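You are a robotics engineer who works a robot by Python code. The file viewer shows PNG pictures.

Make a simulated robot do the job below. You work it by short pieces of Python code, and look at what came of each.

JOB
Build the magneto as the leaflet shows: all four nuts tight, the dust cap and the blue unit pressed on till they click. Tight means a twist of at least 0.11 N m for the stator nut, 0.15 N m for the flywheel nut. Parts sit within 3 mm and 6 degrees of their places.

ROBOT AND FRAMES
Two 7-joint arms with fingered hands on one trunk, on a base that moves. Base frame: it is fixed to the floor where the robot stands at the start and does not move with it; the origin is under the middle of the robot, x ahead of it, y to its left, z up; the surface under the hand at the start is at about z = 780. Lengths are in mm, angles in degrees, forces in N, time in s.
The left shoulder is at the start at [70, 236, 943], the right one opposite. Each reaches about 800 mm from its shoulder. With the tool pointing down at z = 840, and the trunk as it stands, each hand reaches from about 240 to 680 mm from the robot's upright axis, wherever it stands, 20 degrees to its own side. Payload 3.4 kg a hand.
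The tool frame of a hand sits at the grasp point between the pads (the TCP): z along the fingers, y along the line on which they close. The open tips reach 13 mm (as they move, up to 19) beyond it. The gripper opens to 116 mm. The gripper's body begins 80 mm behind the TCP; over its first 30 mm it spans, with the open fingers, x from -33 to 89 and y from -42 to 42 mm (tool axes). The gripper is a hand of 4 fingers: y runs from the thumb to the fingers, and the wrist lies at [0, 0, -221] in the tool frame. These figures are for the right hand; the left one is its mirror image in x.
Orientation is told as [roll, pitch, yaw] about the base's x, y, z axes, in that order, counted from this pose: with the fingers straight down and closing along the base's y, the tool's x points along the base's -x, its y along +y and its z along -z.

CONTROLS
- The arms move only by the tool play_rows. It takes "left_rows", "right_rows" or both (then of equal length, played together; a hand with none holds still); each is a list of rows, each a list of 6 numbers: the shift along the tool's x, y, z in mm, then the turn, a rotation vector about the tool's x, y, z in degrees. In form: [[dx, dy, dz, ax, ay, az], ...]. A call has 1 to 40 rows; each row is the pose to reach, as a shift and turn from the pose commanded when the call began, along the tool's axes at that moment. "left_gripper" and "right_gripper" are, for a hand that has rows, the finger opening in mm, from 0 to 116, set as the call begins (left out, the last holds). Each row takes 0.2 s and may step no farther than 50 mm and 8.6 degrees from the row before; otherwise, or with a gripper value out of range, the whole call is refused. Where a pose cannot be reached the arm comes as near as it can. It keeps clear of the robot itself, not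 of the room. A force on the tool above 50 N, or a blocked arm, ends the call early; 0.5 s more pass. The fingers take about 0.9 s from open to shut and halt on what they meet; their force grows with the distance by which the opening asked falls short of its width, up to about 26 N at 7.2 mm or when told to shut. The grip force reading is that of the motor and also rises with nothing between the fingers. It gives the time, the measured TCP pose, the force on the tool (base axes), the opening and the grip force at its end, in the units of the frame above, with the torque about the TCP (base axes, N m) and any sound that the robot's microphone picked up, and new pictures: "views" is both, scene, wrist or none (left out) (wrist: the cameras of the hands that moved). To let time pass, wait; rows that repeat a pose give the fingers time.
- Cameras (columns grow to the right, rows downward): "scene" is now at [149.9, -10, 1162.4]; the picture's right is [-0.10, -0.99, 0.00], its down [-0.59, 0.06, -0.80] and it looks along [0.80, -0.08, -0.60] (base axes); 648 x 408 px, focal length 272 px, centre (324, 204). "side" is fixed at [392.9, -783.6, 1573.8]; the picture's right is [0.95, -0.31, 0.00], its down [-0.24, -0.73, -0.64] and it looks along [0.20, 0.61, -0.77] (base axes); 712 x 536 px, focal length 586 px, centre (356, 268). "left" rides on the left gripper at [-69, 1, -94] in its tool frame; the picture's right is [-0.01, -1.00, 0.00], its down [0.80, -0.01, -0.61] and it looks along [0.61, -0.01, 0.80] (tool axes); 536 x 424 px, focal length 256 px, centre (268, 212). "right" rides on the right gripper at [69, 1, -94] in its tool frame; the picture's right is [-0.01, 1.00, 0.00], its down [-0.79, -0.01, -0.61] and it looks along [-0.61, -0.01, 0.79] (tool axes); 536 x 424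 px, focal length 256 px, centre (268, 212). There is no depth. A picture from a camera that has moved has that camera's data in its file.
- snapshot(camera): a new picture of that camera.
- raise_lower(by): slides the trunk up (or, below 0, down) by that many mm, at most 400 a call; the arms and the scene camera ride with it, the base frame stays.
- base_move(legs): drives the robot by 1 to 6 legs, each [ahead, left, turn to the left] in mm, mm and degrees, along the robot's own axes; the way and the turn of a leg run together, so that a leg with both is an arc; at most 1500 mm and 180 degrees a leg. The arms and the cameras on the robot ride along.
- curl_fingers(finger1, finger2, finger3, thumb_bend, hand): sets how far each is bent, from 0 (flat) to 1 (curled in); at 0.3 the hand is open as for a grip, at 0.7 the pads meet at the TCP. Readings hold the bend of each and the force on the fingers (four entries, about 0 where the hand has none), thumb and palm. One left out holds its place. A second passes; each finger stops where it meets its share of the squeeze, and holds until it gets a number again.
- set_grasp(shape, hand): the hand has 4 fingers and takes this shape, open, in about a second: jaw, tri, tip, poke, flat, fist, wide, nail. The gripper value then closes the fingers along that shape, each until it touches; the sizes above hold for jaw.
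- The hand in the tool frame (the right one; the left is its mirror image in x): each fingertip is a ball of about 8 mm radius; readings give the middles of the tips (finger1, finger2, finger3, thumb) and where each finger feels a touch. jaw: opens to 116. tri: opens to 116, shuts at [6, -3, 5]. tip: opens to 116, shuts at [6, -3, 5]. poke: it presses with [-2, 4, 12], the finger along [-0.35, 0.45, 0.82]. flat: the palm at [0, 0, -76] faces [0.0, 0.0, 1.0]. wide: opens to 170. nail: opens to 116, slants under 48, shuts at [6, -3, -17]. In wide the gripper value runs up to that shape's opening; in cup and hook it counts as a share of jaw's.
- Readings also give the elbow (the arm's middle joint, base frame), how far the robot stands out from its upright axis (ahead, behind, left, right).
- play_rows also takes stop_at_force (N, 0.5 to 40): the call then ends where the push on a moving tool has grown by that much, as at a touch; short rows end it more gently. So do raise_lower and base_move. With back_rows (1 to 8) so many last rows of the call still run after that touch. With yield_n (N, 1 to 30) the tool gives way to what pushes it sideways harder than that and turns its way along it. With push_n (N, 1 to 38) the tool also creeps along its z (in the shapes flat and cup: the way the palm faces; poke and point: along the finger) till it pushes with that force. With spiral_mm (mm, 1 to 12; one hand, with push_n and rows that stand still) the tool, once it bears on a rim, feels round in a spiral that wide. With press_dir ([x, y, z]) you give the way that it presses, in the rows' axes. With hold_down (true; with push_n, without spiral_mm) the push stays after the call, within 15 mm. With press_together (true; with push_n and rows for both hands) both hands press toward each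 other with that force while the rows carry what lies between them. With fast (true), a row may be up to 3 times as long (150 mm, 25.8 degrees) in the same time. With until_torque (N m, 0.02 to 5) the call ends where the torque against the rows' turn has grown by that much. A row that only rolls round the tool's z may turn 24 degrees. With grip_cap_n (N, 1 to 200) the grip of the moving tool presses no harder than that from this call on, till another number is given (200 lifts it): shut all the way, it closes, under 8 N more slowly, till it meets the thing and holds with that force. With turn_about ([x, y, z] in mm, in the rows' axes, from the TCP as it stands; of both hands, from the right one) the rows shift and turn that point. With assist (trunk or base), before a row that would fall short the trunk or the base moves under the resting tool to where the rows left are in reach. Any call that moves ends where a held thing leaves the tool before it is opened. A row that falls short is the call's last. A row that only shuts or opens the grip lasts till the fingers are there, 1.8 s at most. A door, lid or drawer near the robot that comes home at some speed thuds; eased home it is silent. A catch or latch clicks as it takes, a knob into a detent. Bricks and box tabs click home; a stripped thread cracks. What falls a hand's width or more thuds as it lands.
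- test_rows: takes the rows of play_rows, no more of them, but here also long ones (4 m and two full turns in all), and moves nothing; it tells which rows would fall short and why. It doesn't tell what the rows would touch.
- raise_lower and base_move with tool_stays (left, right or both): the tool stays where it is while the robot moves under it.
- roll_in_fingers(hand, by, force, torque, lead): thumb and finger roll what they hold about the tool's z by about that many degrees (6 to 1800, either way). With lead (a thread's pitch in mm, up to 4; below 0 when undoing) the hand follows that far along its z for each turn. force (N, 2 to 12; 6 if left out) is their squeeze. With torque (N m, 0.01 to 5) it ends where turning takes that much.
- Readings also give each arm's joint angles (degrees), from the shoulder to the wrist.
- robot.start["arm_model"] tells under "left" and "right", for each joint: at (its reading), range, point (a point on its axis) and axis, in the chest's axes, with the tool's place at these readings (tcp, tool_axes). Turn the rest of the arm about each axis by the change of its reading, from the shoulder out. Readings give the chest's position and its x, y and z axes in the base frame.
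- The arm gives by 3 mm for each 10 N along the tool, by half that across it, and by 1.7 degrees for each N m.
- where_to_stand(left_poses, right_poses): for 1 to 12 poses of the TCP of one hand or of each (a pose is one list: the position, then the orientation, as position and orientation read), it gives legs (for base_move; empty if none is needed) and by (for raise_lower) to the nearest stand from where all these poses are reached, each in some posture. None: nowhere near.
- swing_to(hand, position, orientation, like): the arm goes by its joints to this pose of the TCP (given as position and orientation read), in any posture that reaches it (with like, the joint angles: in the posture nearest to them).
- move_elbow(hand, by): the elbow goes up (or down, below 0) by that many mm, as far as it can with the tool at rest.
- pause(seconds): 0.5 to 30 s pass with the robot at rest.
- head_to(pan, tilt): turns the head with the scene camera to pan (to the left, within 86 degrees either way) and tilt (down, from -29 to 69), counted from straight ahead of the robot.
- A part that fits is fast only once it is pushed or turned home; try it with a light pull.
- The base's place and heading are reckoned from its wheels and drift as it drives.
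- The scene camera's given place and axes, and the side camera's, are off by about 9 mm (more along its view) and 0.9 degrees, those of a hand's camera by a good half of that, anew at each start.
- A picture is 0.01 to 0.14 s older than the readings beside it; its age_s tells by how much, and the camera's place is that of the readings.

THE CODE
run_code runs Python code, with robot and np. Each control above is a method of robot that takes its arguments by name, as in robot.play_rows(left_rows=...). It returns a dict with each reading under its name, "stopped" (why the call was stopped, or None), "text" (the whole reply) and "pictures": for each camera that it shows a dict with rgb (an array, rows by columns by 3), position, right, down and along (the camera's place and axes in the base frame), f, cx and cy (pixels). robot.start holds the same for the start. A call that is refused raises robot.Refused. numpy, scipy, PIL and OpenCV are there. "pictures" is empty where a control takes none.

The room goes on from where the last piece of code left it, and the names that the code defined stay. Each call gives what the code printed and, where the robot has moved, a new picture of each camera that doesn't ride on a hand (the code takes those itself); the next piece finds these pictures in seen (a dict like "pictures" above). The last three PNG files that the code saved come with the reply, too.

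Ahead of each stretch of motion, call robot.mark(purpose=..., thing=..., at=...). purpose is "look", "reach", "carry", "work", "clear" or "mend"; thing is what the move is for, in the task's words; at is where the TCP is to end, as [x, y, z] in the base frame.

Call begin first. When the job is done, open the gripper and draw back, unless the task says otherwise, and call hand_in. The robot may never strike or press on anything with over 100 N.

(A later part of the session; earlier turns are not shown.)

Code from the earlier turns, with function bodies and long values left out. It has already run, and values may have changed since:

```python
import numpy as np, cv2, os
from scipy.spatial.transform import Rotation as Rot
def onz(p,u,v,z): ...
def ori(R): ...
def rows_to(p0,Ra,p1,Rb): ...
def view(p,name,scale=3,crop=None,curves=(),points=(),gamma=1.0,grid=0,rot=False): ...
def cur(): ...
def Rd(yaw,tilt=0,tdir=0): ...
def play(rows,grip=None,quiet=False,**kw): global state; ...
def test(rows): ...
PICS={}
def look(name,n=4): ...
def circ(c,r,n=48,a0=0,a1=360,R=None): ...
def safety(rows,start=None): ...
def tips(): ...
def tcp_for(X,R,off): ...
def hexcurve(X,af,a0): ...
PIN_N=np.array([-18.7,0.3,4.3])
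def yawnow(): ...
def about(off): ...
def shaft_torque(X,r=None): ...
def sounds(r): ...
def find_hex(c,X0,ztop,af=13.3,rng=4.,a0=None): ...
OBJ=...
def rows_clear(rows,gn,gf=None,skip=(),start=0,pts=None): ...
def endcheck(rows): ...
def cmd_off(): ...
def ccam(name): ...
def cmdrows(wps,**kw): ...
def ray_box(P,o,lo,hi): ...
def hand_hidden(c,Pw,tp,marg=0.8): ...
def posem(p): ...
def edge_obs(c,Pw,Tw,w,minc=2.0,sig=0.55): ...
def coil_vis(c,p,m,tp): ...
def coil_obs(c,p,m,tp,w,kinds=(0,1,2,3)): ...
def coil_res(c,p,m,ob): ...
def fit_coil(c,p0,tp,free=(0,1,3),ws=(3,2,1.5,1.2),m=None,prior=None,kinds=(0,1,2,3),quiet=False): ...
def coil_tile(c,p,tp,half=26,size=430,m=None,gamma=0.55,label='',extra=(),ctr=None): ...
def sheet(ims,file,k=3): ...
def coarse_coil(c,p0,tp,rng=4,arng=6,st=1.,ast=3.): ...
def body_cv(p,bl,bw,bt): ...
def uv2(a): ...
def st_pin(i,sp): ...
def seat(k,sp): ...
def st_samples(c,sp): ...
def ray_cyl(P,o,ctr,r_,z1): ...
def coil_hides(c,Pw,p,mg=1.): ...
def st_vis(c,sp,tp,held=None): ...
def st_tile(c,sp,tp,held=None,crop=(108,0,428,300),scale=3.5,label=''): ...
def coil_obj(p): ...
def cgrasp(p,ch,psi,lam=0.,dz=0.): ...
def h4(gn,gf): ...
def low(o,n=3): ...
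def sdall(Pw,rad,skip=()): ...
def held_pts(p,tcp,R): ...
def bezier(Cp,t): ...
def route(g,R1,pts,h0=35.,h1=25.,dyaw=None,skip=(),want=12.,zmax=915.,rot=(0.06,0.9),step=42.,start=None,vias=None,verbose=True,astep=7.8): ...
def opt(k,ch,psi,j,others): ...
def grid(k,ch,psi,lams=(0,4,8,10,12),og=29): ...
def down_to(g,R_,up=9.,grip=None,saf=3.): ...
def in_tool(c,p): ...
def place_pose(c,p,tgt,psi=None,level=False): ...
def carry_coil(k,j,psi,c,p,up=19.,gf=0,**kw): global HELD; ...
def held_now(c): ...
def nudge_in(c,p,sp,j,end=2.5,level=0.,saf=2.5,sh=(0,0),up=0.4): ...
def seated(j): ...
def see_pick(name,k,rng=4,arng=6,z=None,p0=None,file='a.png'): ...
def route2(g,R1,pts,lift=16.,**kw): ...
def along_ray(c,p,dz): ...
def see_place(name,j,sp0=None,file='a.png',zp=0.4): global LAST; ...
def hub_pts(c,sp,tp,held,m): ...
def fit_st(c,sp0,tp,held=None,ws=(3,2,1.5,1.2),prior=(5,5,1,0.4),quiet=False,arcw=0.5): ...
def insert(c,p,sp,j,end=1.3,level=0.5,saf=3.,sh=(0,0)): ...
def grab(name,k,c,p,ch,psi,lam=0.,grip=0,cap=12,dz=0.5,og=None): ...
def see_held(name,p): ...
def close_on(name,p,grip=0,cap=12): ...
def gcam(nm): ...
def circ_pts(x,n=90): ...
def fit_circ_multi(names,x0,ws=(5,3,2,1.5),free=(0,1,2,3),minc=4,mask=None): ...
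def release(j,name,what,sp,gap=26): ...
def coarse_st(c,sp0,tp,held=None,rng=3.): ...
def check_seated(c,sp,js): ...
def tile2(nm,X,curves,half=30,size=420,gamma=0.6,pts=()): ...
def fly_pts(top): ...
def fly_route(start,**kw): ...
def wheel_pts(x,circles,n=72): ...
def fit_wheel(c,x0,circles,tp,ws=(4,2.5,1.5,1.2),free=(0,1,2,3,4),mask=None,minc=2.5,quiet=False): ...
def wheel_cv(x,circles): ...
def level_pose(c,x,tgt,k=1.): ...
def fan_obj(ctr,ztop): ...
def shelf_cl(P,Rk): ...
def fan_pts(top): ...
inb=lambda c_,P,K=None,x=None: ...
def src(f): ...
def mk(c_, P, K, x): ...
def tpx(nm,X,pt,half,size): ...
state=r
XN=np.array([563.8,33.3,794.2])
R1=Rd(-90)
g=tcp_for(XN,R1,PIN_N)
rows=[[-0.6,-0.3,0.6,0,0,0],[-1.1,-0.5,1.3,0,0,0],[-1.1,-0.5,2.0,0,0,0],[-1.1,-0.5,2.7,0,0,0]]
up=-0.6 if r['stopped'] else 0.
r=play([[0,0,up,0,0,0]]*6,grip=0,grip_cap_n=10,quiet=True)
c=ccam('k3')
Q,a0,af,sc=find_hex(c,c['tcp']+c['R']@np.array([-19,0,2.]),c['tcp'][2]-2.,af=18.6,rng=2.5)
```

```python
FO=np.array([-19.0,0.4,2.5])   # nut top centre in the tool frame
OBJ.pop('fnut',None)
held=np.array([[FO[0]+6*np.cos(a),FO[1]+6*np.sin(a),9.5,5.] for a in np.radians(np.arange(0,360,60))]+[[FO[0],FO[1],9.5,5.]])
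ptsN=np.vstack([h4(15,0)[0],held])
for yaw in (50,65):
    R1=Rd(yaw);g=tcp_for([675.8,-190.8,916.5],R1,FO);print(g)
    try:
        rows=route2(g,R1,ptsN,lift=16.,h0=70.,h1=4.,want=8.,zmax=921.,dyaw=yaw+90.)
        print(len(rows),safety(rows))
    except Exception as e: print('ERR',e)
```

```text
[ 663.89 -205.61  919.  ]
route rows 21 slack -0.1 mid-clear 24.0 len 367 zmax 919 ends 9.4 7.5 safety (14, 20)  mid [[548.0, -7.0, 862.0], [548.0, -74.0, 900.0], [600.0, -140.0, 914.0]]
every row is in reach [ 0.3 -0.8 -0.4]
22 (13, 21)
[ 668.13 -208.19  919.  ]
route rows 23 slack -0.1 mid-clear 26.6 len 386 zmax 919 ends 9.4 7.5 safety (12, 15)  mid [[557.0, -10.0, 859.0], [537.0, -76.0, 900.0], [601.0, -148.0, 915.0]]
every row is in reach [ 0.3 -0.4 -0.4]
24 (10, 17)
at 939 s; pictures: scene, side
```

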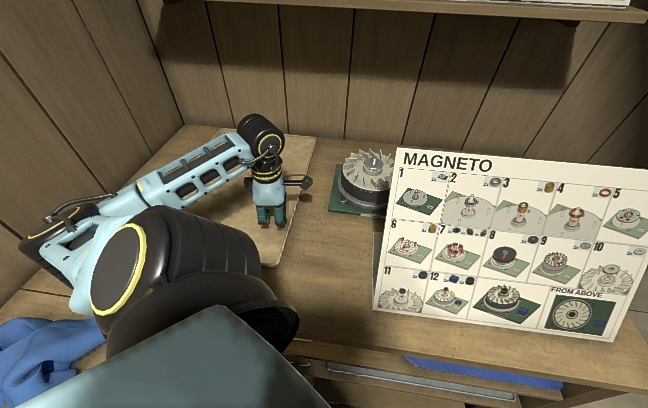

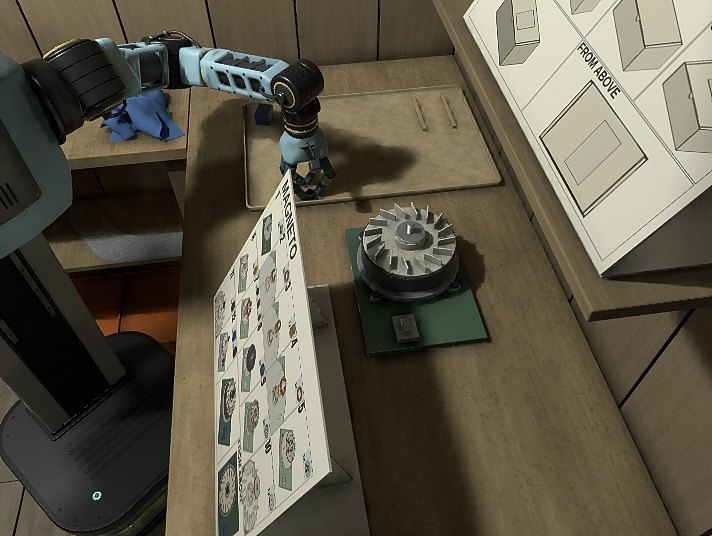

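```python
def bez_rows(ctrl,yaw1,n,off=np.zeros(3),rot=(0.08,0.95),R1=None,ease=True):
    """Bezier for the tool point off, from its present place; yaw turned by the given total"""
    p0,Ra=cur();p0=p0+cmd_off();P=np.array([p0+Ra@off]+[np.array(q,float) for q in ctrl]);m=len(P)-1
    from math import comb
    s=np.linspace(0,1,400);B=sum(comb(m,k)*(s**k*(1-s)**(m-k))[:,None]*P[k] for k in range(m+1))
    L=np.r_[0,np.cumsum(np.linalg.norm(np.diff(B,axis=0),axis=1))];v=np.ones(n)
    if ease: v[0]=0.4;v[1]=0.75;v[-1]=0.3;v[-2]=0.65
    f=np.cumsum(v)/v.sum();rows=[];y0=yawnow()
    Rend=Rd(y0+yaw1) if R1 is None else R1
    dR=Rot.from_matrix((Rot.from_euler('z',yaw1,degrees=True).as_matrix()@Ra).T@Rend).as_rotvec()
    for i,x_ in enumerate(f):
        q=np.array([np.interp(x_*L[-1],L,B[:,k]) for k in range(3)]);u=np.clip(((i+1)/n-rot[0])/(rot[1]-rot[0]),0,1)
        R=Rot.from_euler('z',yaw1*u,degrees=True).as_matrix()@Ra@Rot.from_rotvec(dR*u).as_matrix()
        rows.append([float(k) for k in rows_to(p0,Ra,q-R@off,R)])
    return rows
def steps(rows):
    A=np.array([[0.]*6]+rows);return np.linalg.norm(np.diff(A[:,:3],axis=0),axis=1).max().round(1),max(np.degrees((Rot.from_rotvec(np.radians(A[i,3:])).inv()*Rot.from_rotvec(np.radians(A[i+1,3:]))).magnitude()) for i in range(len(rows))).round(1)
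X0=cur()[0]+cmd_off()+cur()[1]@FO
rows=bez_rows([X0+[0,0,100],[620,-70,922],[675.8,-190.8,916.5]],50-yawnow(),19,off=FO,rot=(0.08,1.0))
print(steps(rows),safety(rows),test(rows),endcheck(rows),rows_clear(rows,15,0,pts=(ptsN,np.zeros(len(ptsN),int)),start=1))
p0,Ra=cur();print([(p0+Ra@np.array(r_[:3])).round(0).tolist() for r_ in rows])
```

```text
(np.float64(20.8), np.float64(8.0)) (13, 61) every row is in reach [ 0.3 -0.8 -0.4] (8.0, 'shaft', 0, 18)
[[564.0, 51.0, 806.0], [564.0, 50.0, 820.0], [563.0, 45.0, 837.0], [565.0, 37.0, 853.0], [568.0, 26.0, 867.0], [572.0, 13.0, 879.0], [577.0, -2.0, 889.0], [583.0, -19.0, 897.0], [590.0, -36.0, 904.0], [596.0, -54.0, 909.0], [604.0, -73.0, 912.0], [611.0, -91.0, 915.0], [619.0, -110.0, 918.0], [628.0, -129.0, 919.0], [636.0, -148.0, 920.0], [645.0, -167.0, 920.0], [654.0, -185.0, 920.0], [661.0, -198.0, 920.0], [665.0, -205.0, 920.0]]
at 939 s; pictures: scene, side
```

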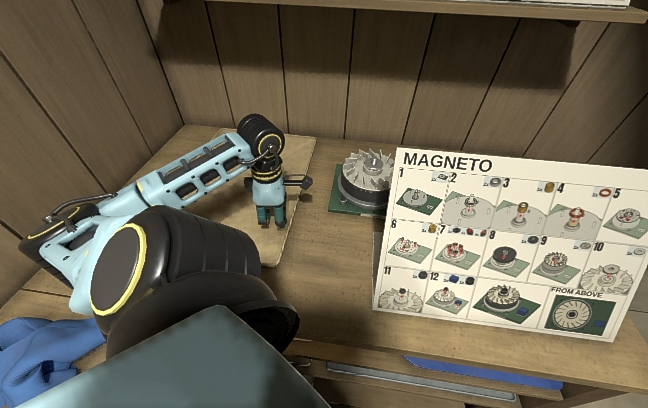

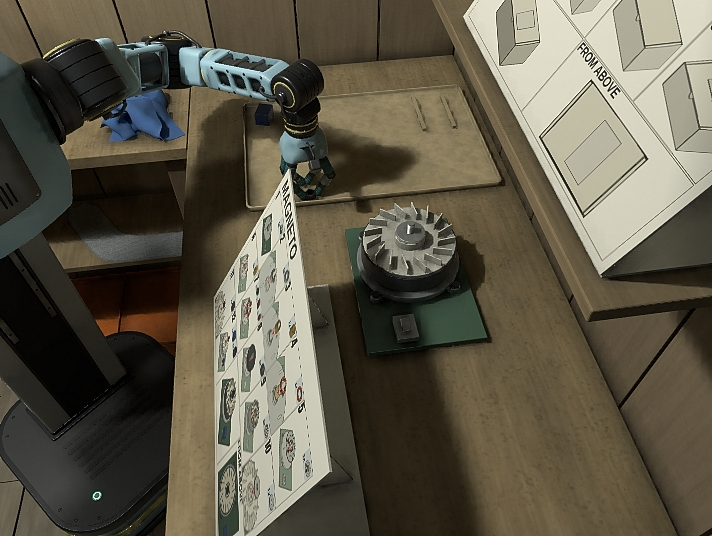

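```python
robot.mark(purpose='carry',thing='flywheel nut',at=[663.9,-205.6,908.])
r=play(rows);sounds(r);print(state['left_finger forces'],tips().tolist())
look('k4',5);c=ccam('k4');tp=PICS['k4']['tips']
Xt=c['tcp']+c['R']@FO
Q,a0,af,sc=find_hex(c,Xt,Xt[2],af=18.6,rng=2.);print(Q,a0,af,sc,c['tcp'],'nut top in tool',c['R'].T@(Q-c['tcp']),yawnow())
def mkn(c_,P,K,x):
    o=c_['position'];d=P-o;ok=np.ones(len(P),bool);Xt=c_['tcp']+c_['R']@FO
    for z in (Xt[2],Xt[2]-6,Xt[2]-12):
        Q_=o+d*((z-o[2])/d[:,2])[:,None];ok&=np.linalg.norm(Q_[:,:2]-Xt[:2],axis=1)>12.5
    return ok
HC3=[(23.65,3.4),(76.3,-17.6)]
x1=fit_wheel(c,[675.5,-190.8,872.6,0,0],HC3[1:],tp,free=(0,1,2),mask=mkn)
x2=fit_wheel(c,[675.5,-190.8,872.6,0,0],HC3[:1],tp,free=(0,1,2),mask=mkn)
S=np.array([x1[0],x1[1],x1[2]+23.])
sheet([tile2(c,Q-[0,0,14],[],half=26,size=600,gamma=0.5),tile2(c,Q-[0,0,14],[hexcurve(Q,af,a0),hexcurve(Q-[0,0,12],af,a0),circ(S,5.35)]+wheel_cv(x2,HC3[:1]),half=26,size=600,gamma=0.5)],'a.png',2)
view(c,'b.png',2,curves=wheel_cv(x1,HC3),gamma=0.7)
```

```text
stopped: None | clock 943.7 | position [664.9, -205.7, 919.1] | orientation [0.2, -0.1, 50.2] | ft_force [0.1, -0.6, -0.2] | moment [0.01, -0.01, 0.01] | finger_gap 9.7 | grasp_force 10.4 | joint angles [-52.2, 121.5, 43.2, 73.7, -68.3, 83.1, 24.7] | elbow [509.7, 59.2, 1170.0]
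    left_touch : [[-19.5, 10.2, 4.3], None, None, [-18.9, -9.0, 3.4]]
    left joints allow a turn about the tool's z of : [190.0, -150.0]
[10.2, 0.0, 0.0, 0.0, 10.2, 0.1] [[-19.3, 15.2, 5.1], [19.2, 5.9, 3.7], [19.0, -6.2, 4.5], [-18.6, -12.9, 4.4]]
[ 676.75 -190.62  916.7 ] 20.0 18.0 1.5344760696116813 [ 665.69 -205.78  919.17] nut top in tool [-18.72   1.21   2.5 ] 50.2
wheel [ 675.34 -190.92  872.99    0.      0.  ] [(38, 0.16)] sd [0.08 0.08 0.16]
wheel [ 675.49 -192.78  871.      0.      0.  ] [(37, 0.12)] sd [0.13 0.09 0.52]
at 944 s; pictures: scene, side, a.png, b.png
```

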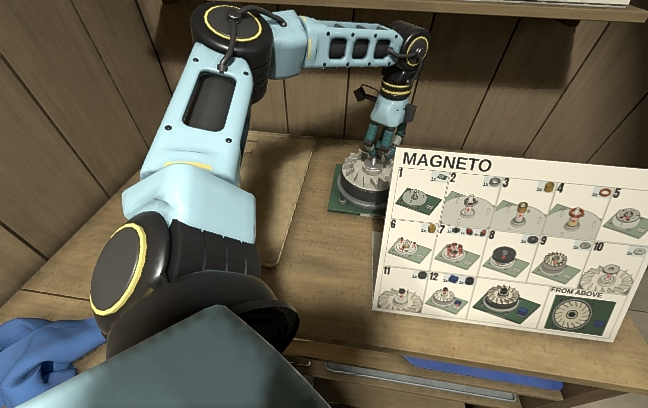

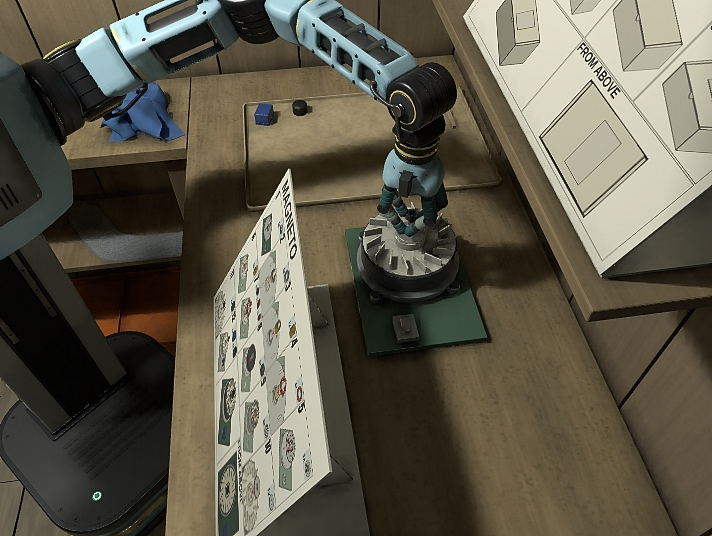

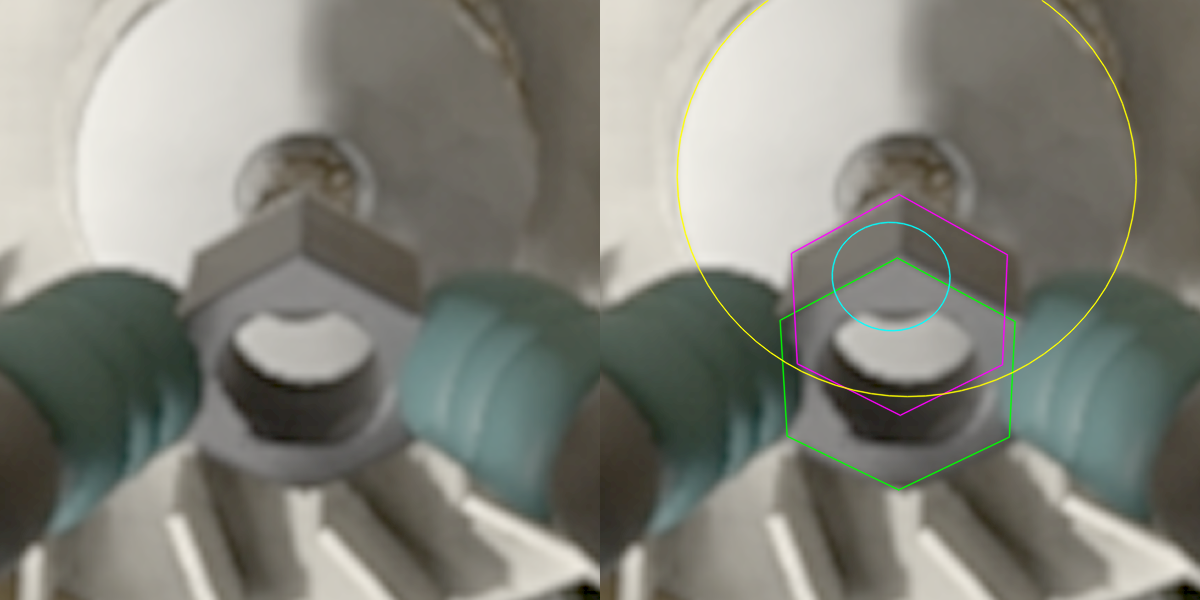

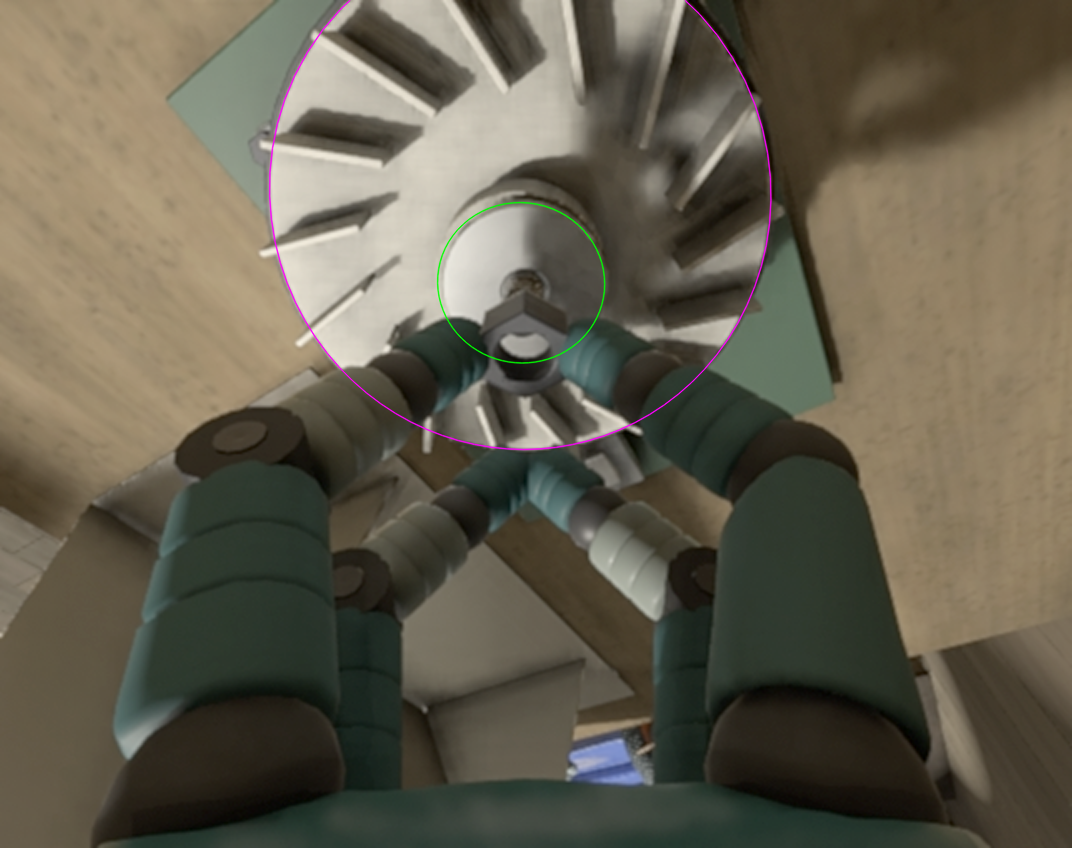

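```python
Xc=Q-[0,0,14]
def tl(pt,z): 
    P_=onz(c,*tpx(c,Xc,pt,26,600),z);return (c['R'].T@(P_-c['tcp'])).round(2)
zt=c['tcp'][2]
print('washer hole L,R,near',[tl(p,876.3) for p in ((237,190),(375,190),(305,132))])
print('shaft base L,R,near',[tl(p,876.3) for p in ((254,190),(360,190),(306,143))])
for z in (894.5,896.):print('tip far',z,tl((305,322),z))
for dz in (2.,3.):
    print('nut top corners',dz,[tl(p,zt-dz) for p in ((302,254),(303,488),(186,318),(420,318))])
    print('hole top near, far, L,R',[tl(p,zt-dz) for p in ((303,308),(303,445),(218,375),(388,375))])
    print('bottom corner',tl((302,192),zt-dz-11.5),'bottom hole far',tl((305,386),zt-dz-11.5))
sheet([tile2(c,Q-[0,0,14],[],half=14,size=900,gamma=0.6)],'a.png',1)
```

```text
washer hole L,R,near [array([-17.74,   7.76,  42.92]), array([-17.79,  -6.29,  42.89]), array([-23.79,   0.81,  42.91])]
shaft base L,R,near [array([-17.75,   6.03,  42.92]), array([-17.79,  -4.76,  42.89]), array([-22.67,   0.72,  42.91])]
tip far 894.5 [-12.28   0.77  24.69]
tip far 896.0 [-13.06   0.76  23.2 ]
nut top corners 2.0 [array([-29.61,   0.78,   2.05]), array([-8.79,  0.84,  2.02]), array([-24.34,   9.65,   2.06]), array([-24.39,  -8.18,   2.02])]
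hole top near, far, L,R [array([-25.21,   0.74,   2.04]), array([-12.97,   0.81,   2.02]), array([-19.41,   7.42,   2.05]), array([-19.44,  -5.88,   2.02])]
bottom corner [-29.67   0.86  13.55] bottom hole far [-11.83   0.72  13.52]
nut top corners 3.0 [array([-29.15,   0.79,   3.05]), array([-8.11,  0.85,  3.01]), array([-23.83,   9.75,   3.06]), array([-23.88,  -8.26,   3.02])]
hole top near, far, L,R [array([-24.7 ,   0.75,   3.04]), array([-12.34,   0.82,   3.02]), array([-18.84,   7.5 ,   3.05]), array([-18.88,  -5.94,   3.02])]
bottom corner [-29.25   0.87  14.55] bottom hole far [-11.26   0.72  14.52]
at 944 s; pictures: a.png
```

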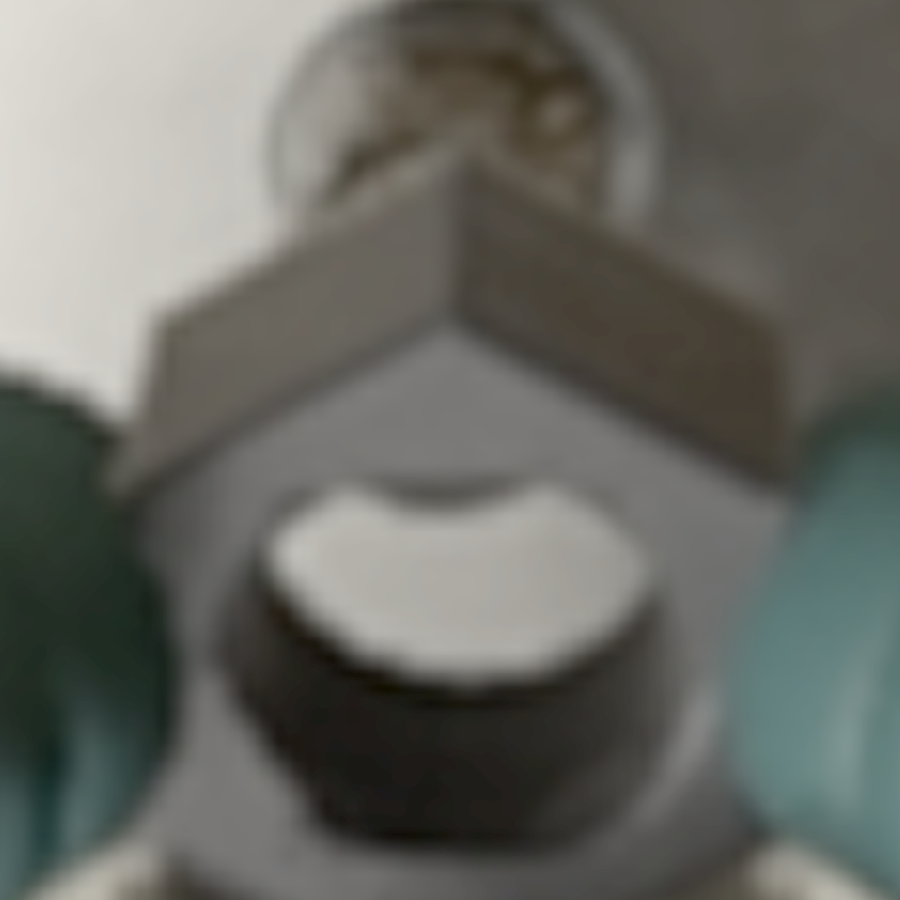

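```python
FO=np.array([-18.5,0.8,3.0])
rows=[[0.5,-0.05,z,0,0,0] for z in (2.5,5.5,7.5,9,10.5,12,13.5,15,17,19,21)]
r=play(rows,stop_at_force=2.5,quiet=True);sounds(r);print(r['stopped'],state['left_position'],cur()[0]+cmd_off(),state['left_ft_force'],state['left_finger forces'],tips().tolist())
look('k5',5);c=ccam('k5');tp=PICS['k5']['tips']
Xt=c['tcp']+c['R']@FO
Q,a0,af,sc=find_hex(c,Xt,Xt[2],af=18.6,rng=2.);print(Q,a0,af,sc,c['tcp'],'nut top in tool',c['R'].T@(Q-c['tcp']),yawnow())
sheet([tile2(c,Xt-[0,0,6],[],half=20,size=600,gamma=0.6),tile2(c,Xt-[0,0,6],[hexcurve(Xt,18.5,a0),hexcurve(Xt-[0,0,11.5],18.5,a0),circ([Xt[0],Xt[1],895.5],5.35)],half=20,size=600,gamma=0.6)],'a.png',2)
```

```text
None [665.3, -206.6, 899.4] [ 664.98 -205.77  898.  ] [-0.3, -0.9, 0.0] [10.0, 0.0, 0.0, 0.0, 9.5, 0.1] [[-19.3, 15.2, 5.1], [19.2, 5.9, 3.7], [19.0, -6.2, 4.5], [-19.6, -15.7, 4.7]]
[ 676.82 -193.35  895.05] 21.0 19.25 1.6133164732085432 [ 664.98 -205.77  898.  ] nut top in tool [-17.12  -1.13   2.99] 50.1
at 946 s; pictures: scene, side, a.png
```

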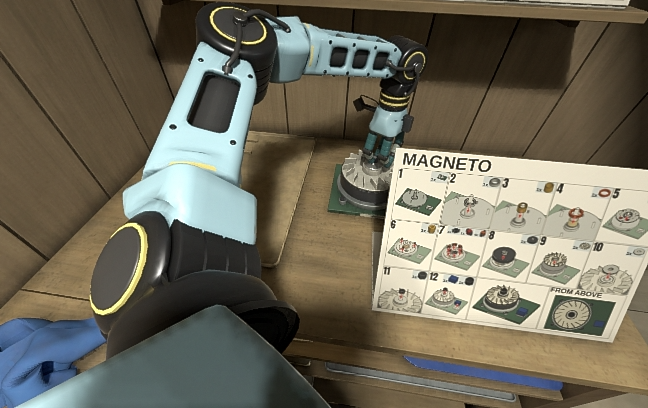

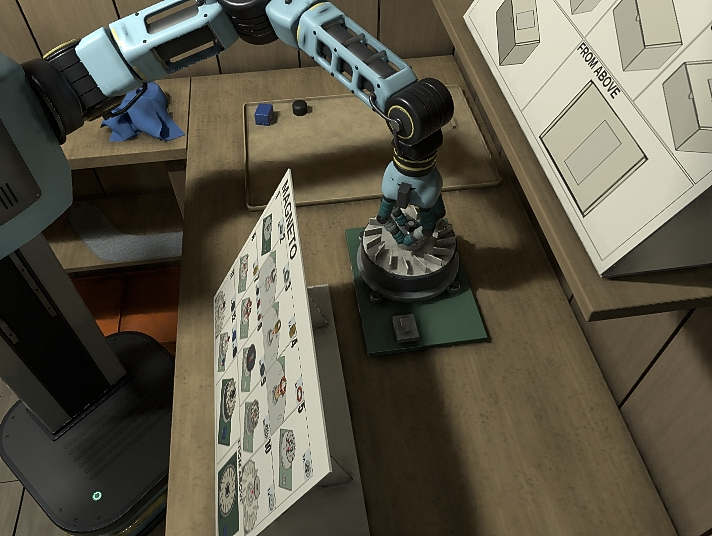

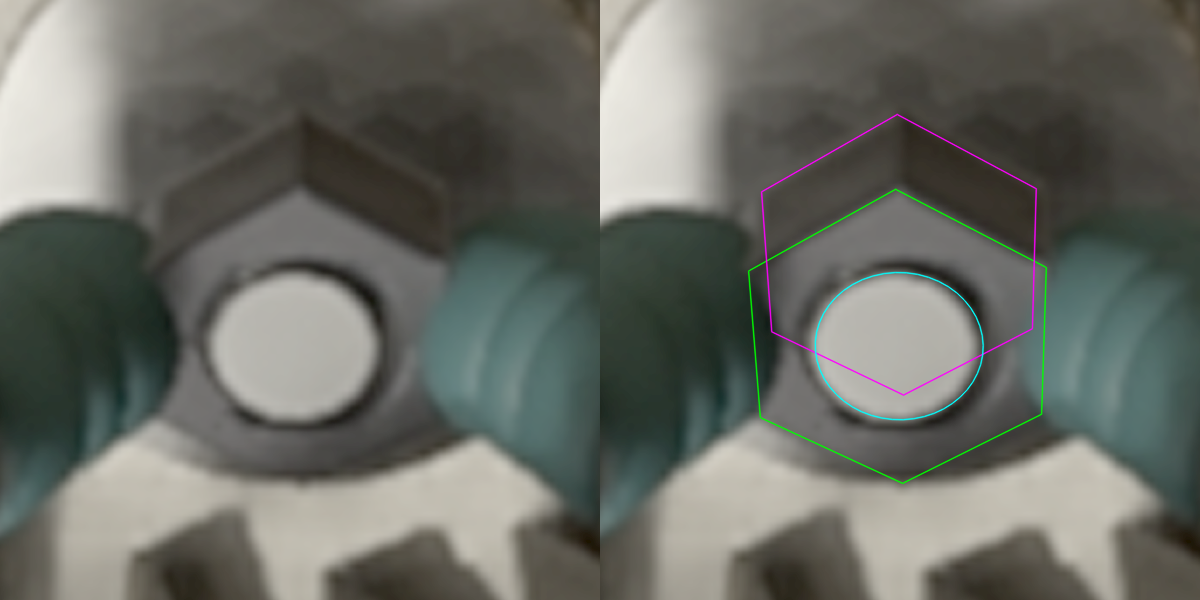

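```python
rows=[[0.,0.2,z,0,0,0] for z in (1,2,3,4,5,6,7,8,9)]
r=play(rows,stop_at_force=2.5,quiet=True);sounds(r);print(r['stopped'],state['left_position'],cur()[0]+cmd_off(),state['left_ft_force'],state['left_finger forces'],tips().tolist())
look('k6',5);c=ccam('k6');tp=PICS['k6']['tips']
Xt=c['tcp']+c['R']@FO
sheet([tile2(c,Xt-[0,0,6],[],half=20,size=600,gamma=0.6),tile2(c,Xt-[0,0,6],[hexcurve(Xt,18.5,20),hexcurve(Xt-[0,0,11.5],18.5,20),circ([Xt[0],Xt[1],895.5],5.35)],half=20,size=600,gamma=0.6)],'a.png',2)
```

```text
stopped in row 5 (left hand): the force on the tool changed by as much as was asked; the commanded pose now lies on the row's line, as far along as the tool got [663.8, -205.8, 896.6] [ 665.14 -205.64  896.1 ] [0.2, -1.9, 0.8] [10.0, 0.0, 0.0, 0.0, 10.3, 0.0] [[-19.3, 15.2, 5.1], [19.2, 5.9, 3.7], [19.0, -6.2, 4.5], [-18.1, -14.8, 5.1]]
at 948 s; pictures: scene, side, a.png
```

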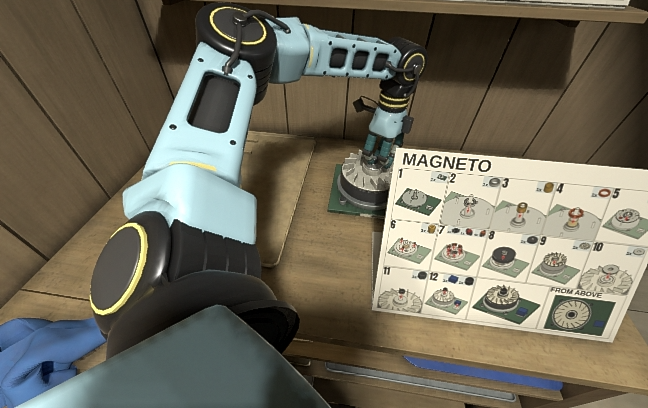

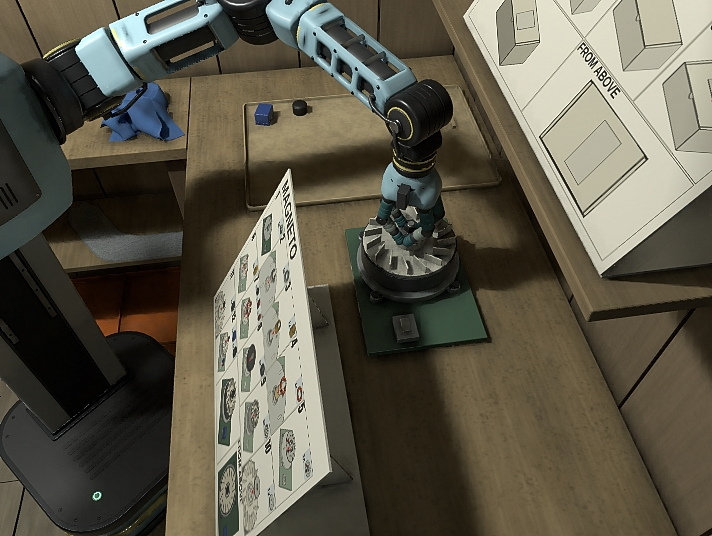

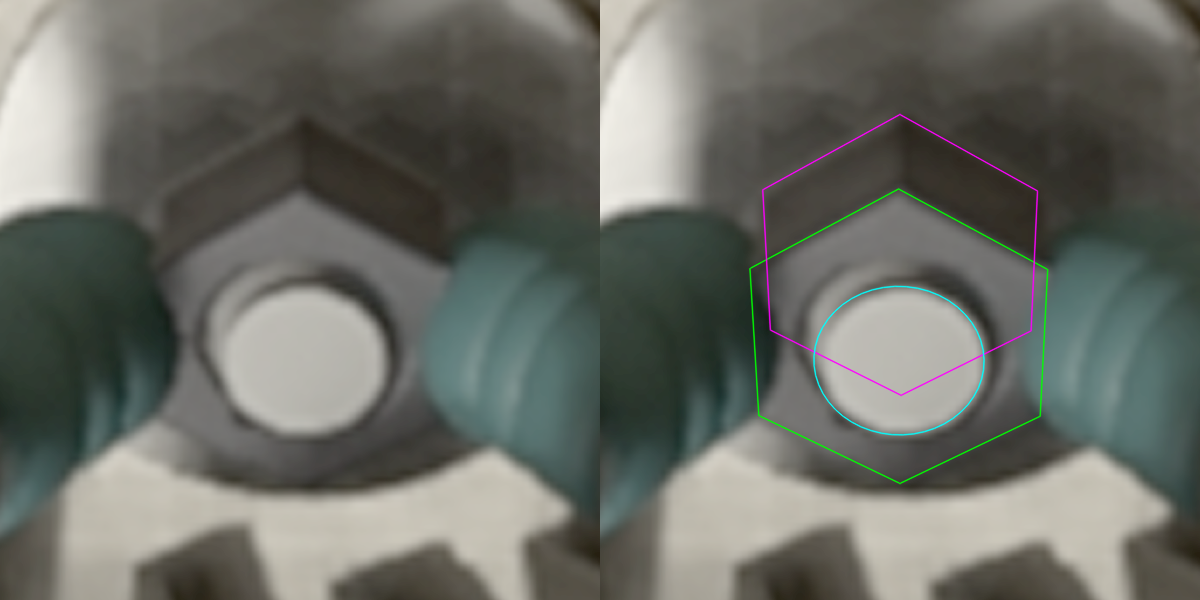

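```python
def circ_rows(a,n=None,shift=(0,0,0),dz=0.,wait=0,mx=8.55):
    n=n or int(np.ceil(abs(a)/mx-1e-6));s_=np.array(shift,float)
    return [[*map(float,s_),0.,0.,0.]]*wait+[[float(s_[0]),float(s_[1]),float(s_[2]+dz*k/n),0.,0.,float(a*k/n)] for k in range(1,n+1)]
def plain(rows,off):
    out=[];o=np.array([off[0],off[1],0.])
    for r_ in rows:
        Rr=Rot.from_rotvec(np.radians(r_[3:])).as_matrix();out.append([*map(float,np.array(r_[:3])+o-Rr@o),*r_[3:]])
    return out
rows=circ_rows(179.,shift=(0,-0.25,0),wait=2)
print(test(plain(rows,FO)),safety(plain(rows,FO)))
robot.mark(purpose='work',thing='flywheel nut',at=[688.,-177.,895.])
z0=(cur()[0]+cmd_off())[2]
r=play(rows,turn_about=about(FO),push_n=3,until_torque=0.16);sounds(r);print(r['text'][:900])
print(z0,cur()[0]+cmd_off(),state['left_finger forces'],tips().tolist())
look('k7',5);c=ccam('k7');Xt=c['tcp']+c['R']@FO;a0=(yawnow()+90)%60
sheet([tile2(c,Xt-[0,0,6],[],half=20,size=600,gamma=0.6),tile2(c,Xt-[0,0,6],[hexcurve(Xt,18.5,a0),hexcurve(Xt-[0,0,11.5],18.5,a0),circ([Xt[0],Xt[1],895.5],5.35)],half=20,size=600,gamma=0.6)],'a.png',2)
```

```text
every row is in reach (28, 79)
stopped: None | clock 953.1 | position [686.9, -175.9, 893.7] | orientation [-0.1, -0.5, -129.0] | ft_force [1.4, 0.6, 1.9] | moment [-0.05, 0.03, 0.01] | finger_gap 9.4 | grasp_force 9.7 | joint angles [-53.9, 117.1, 42.4, 72.7, -70.2, 81.1, -158.8] | elbow [512.3, 74.7, 1156.0]
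    left_touch : [[-18.4, 10.2, 4.1], None, None, [-17.2, -8.3, 3.8]]
    left joints allow a turn about the tool's z of : [10.0, -350.0]
clock: 953.1
left_position: [686.9, -175.9, 893.7]
left_orientation: [-0.1, -0.5, -129.0]
left_ft_force: [1.4, 0.6, 1.9]
left_moment: [-0.05, 0.03, 0.01]
left_finger_gap: 9.4
left_grasp_force: 9.7
left_shape: tip
left_bend: [0.65, 0.72, 0.71, 0.65]
left_finger forces: [11.7, 0.1, 0.0, 0.0, 11.0, 0.0]
left_fingertips: [[-19.0, 14.8, 3.5], [19.2, 5.9, 3.7], [19.0, -6.2, 4.5], [-19.5, -14.2, 4.1]]
left_touch: [[-18.4, 10.2, 4.1], -, -, [-17.2, -8.3, 3.8]]
left_joint angles: [-53.9, 117.1, 42.4, 72.7, -70.2, 81.1, -158.8]
left_elbow: [512.3, 74.7, 1156.0]
right_position: [35.7, -468.5, 1201.6]
right_orientation: [0.0, 0.0, -58.6]
right_ft_force: [0.6, -0.1, -0.1]
right_moment: [0.01, 0.01, 0.03]
right_finger_gap: 115.9
right_grasp_force: 0.2
right_shape: jaw
right_bend: [0.3, 0.3, 0.3, 0.3]
right_finger forces: [0.1, 0.0, 0.0, 0.0, 0.1, 0.0]
right_fingertips: [[19.3, 66.3, 5.4], [-19.5, 66.5
896.1009334983905 [ 687.27 -176.37  893.95] [11.7, 0.1, 0.0, 0.0, 11.0, 0.0] [[-19.0, 14.8, 3.5], [19.2, 5.9, 3.7], [19.0, -6.2, 4.5], [-19.5, -14.2, 4.1]]
at 953 s; pictures: scene, side, a.png
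```

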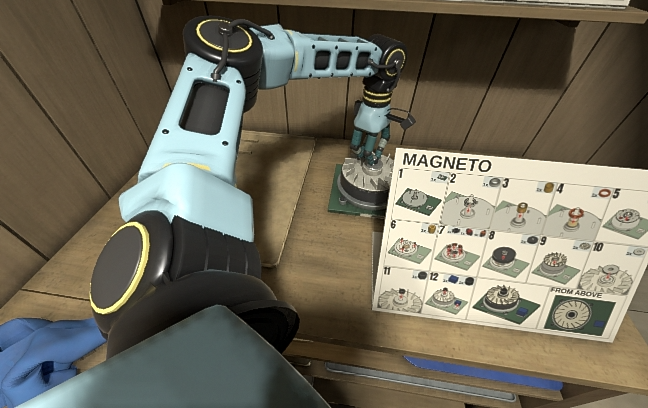

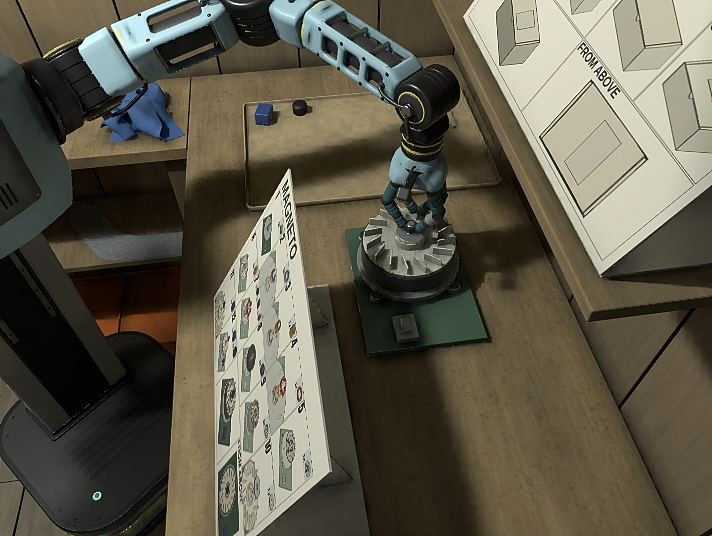

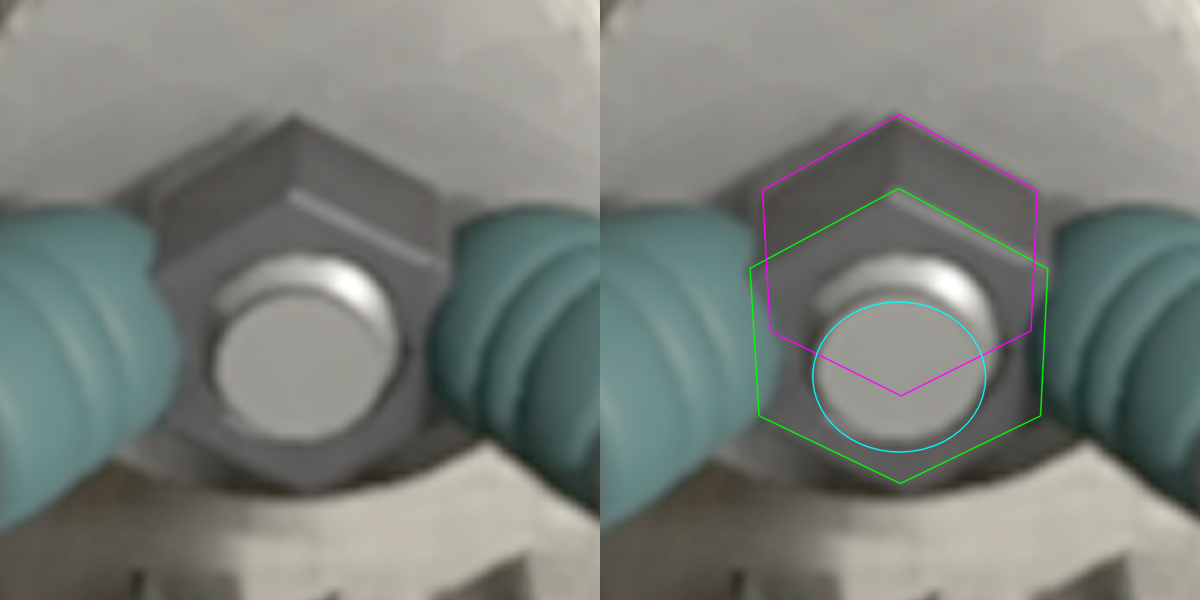

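```python
def nutfit(name,ztop=None,a0=None):
    c_=ccam(name);Xt=c_['tcp']+c_['R']@FO
    zt_=Xt[2] if ztop is None else ztop
    Q,a,af,sc=find_hex(c_,np.array([Xt[0],Xt[1],zt_]),zt_,af=18.5,rng=2.,a0=a0)
    Sx=fit_wheel(c_,[Xt[0],Xt[1],895.5,0,0],[(5.3,0)],None,free=(0,1),ws=(4,2.5,1.5),quiet=True)
    return c_,Q,a,af,sc,Sx[:3]
def back(a,gap=36,shift=(0,0,-0.8),step=20.):
    n=int(np.ceil(a/step));s_=[float(k) for k in shift]
    rows=[[*s_,0.,0.,0.]]*2+[[*s_,0.,0.,float(-a*k/n)] for k in range(1,n+1)]+[[*s_,0.,0.,float(-a)]]
    t=test(plain(circ_rows(-a,shift=shift,mx=20),FO));sf=safety(plain(rows,FO));print(t,sf)
    if 'every row is in reach' not in t or min(sf)<10: raise RuntimeError('not safe')
    r=play(rows,grip=gap,turn_about=about(FO),fast=True,quiet=True);sounds(r)
    print(r['stopped'],'t',state['clock'],'yaw',yawnow(),cur()[0]+cmd_off(),state['left_finger forces'],state['left_joint angles']);return r
back(303.)
look('k8',5);c,Q,a0,af,sc,Sx=nutfit('k8')
print('nut',Q,a0,af,sc,'lead',(a0-yawnow()-90+30)%60-30,'nut in tool',c['R'].T@(Q-c['tcp']),'tip in tool',c['R'].T@(Sx-c['tcp']))
sheet([tile2(c,Q-[0,0,6],[],half=24,size=600,gamma=0.6),tile2(c,Q-[0,0,6],[hexcurve(Q,18.5,a0),hexcurve(Q-[0,0,11.5],18.5,a0),circ(Sx,5.3)],half=24,size=600,gamma=0.6)],'a.png',2)
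```

```text
every row is in reach (28, 80)
None t 958.1 yaw 174.3 [ 695.03 -191.96  894.9 ] [0.0, 0.0, 0.0, 0.1, 0.0, 0.0] [-45.8, 134.0, 13.8, 67.3, -44.4, 69.5, 135.2]
nut [ 676.84 -191.96  891.9 ] 22.0 19.15 1.5874496367477962 lead -2.3000000000000114 nut in tool [-18.1    1.77   3.  ] tip in tool [-20.07   1.67  -0.6 ]
at 958 s; pictures: scene, side, a.png
```

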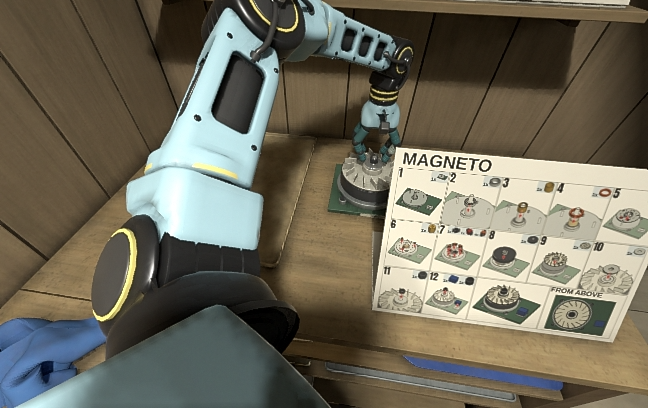

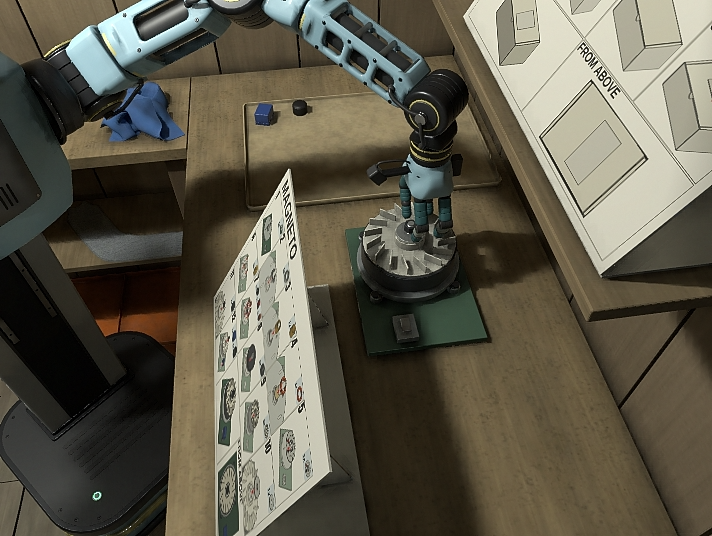

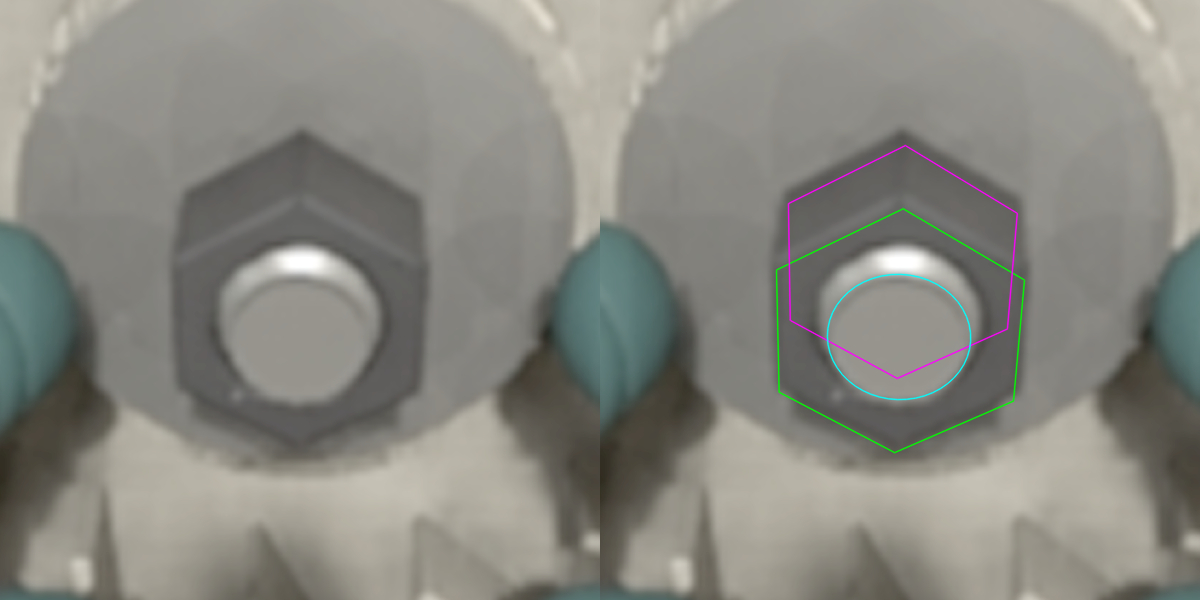

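```python
def stroke(a,name,shift=(0,0,0),cap=14,ut=0.15,push=2.,wait=4,mx=8.55):
    rows=circ_rows(a,shift=shift,wait=wait,mx=mx);t=test(plain(rows,FO));sf=safety(plain(rows,FO))
    if 'every row is in reach' not in t or min(sf)<10: raise RuntimeError('not safe '+t)
    y0=yawnow();z0=(cur()[0]+cmd_off())[2]
    r=play(rows,grip=0,grip_cap_n=cap,turn_about=about(FO),push_n=push,until_torque=ut,quiet=True);sounds(r)
    look(name,4);c_=ccam(name)
    print(name,r['stopped'],'t',state['clock'],'yaw %.1f -> %.1f'%(y0,yawnow()),'z %.1f -> %.1f'%(z0,c_['tcp'][2]),'F',state['left_ft_force'],'M',state['left_moment'],'tq %.3f'%shaft_torque(cur()[0]+cur()[1]@FO),state['left_finger forces'],tips()[[0,3]].tolist(),state.get('left_touch'),state['left_joint angles'])
    return r
def nutshow(names,file='a.png'):
    ims=[]
    for nm in names:
        c_=gcam(nm);Xt=c_['tcp']+c_['R']@FO;a=(ori(c_['R'])[2]+90)%60
        ims.append(tile2(nm,Xt-[0,0,6],[hexcurve(Xt,18.7,a)],half=20,size=500,gamma=0.6))
    sheet(ims,file,3)
r=stroke(303.,'k9',shift=(-0.4,0.8,0.3))
nutshow(['k7','k8','k9'])
```

```text
k9 None t 968.8 yaw 174.3 -> -129.1 z 894.9 -> 890.0 F [1.2, 0.4, 3.4] M [-0.02, 0.02, 0.02] tq 0.007 [14.0, 0.1, 0.1, 0.1, 13.7, 0.0] [[-18.7, 15.2, 4.1], [-19.5, -13.6, 4.2]] [[-19.8, 10.1, 3.9], None, None, [-18.4, -8.7, 4.4]] [-51.2, 119.1, 36.6, 72.6, -67.1, 78.7, -159.5]
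at 969 s; pictures: scene, side, a.png
```

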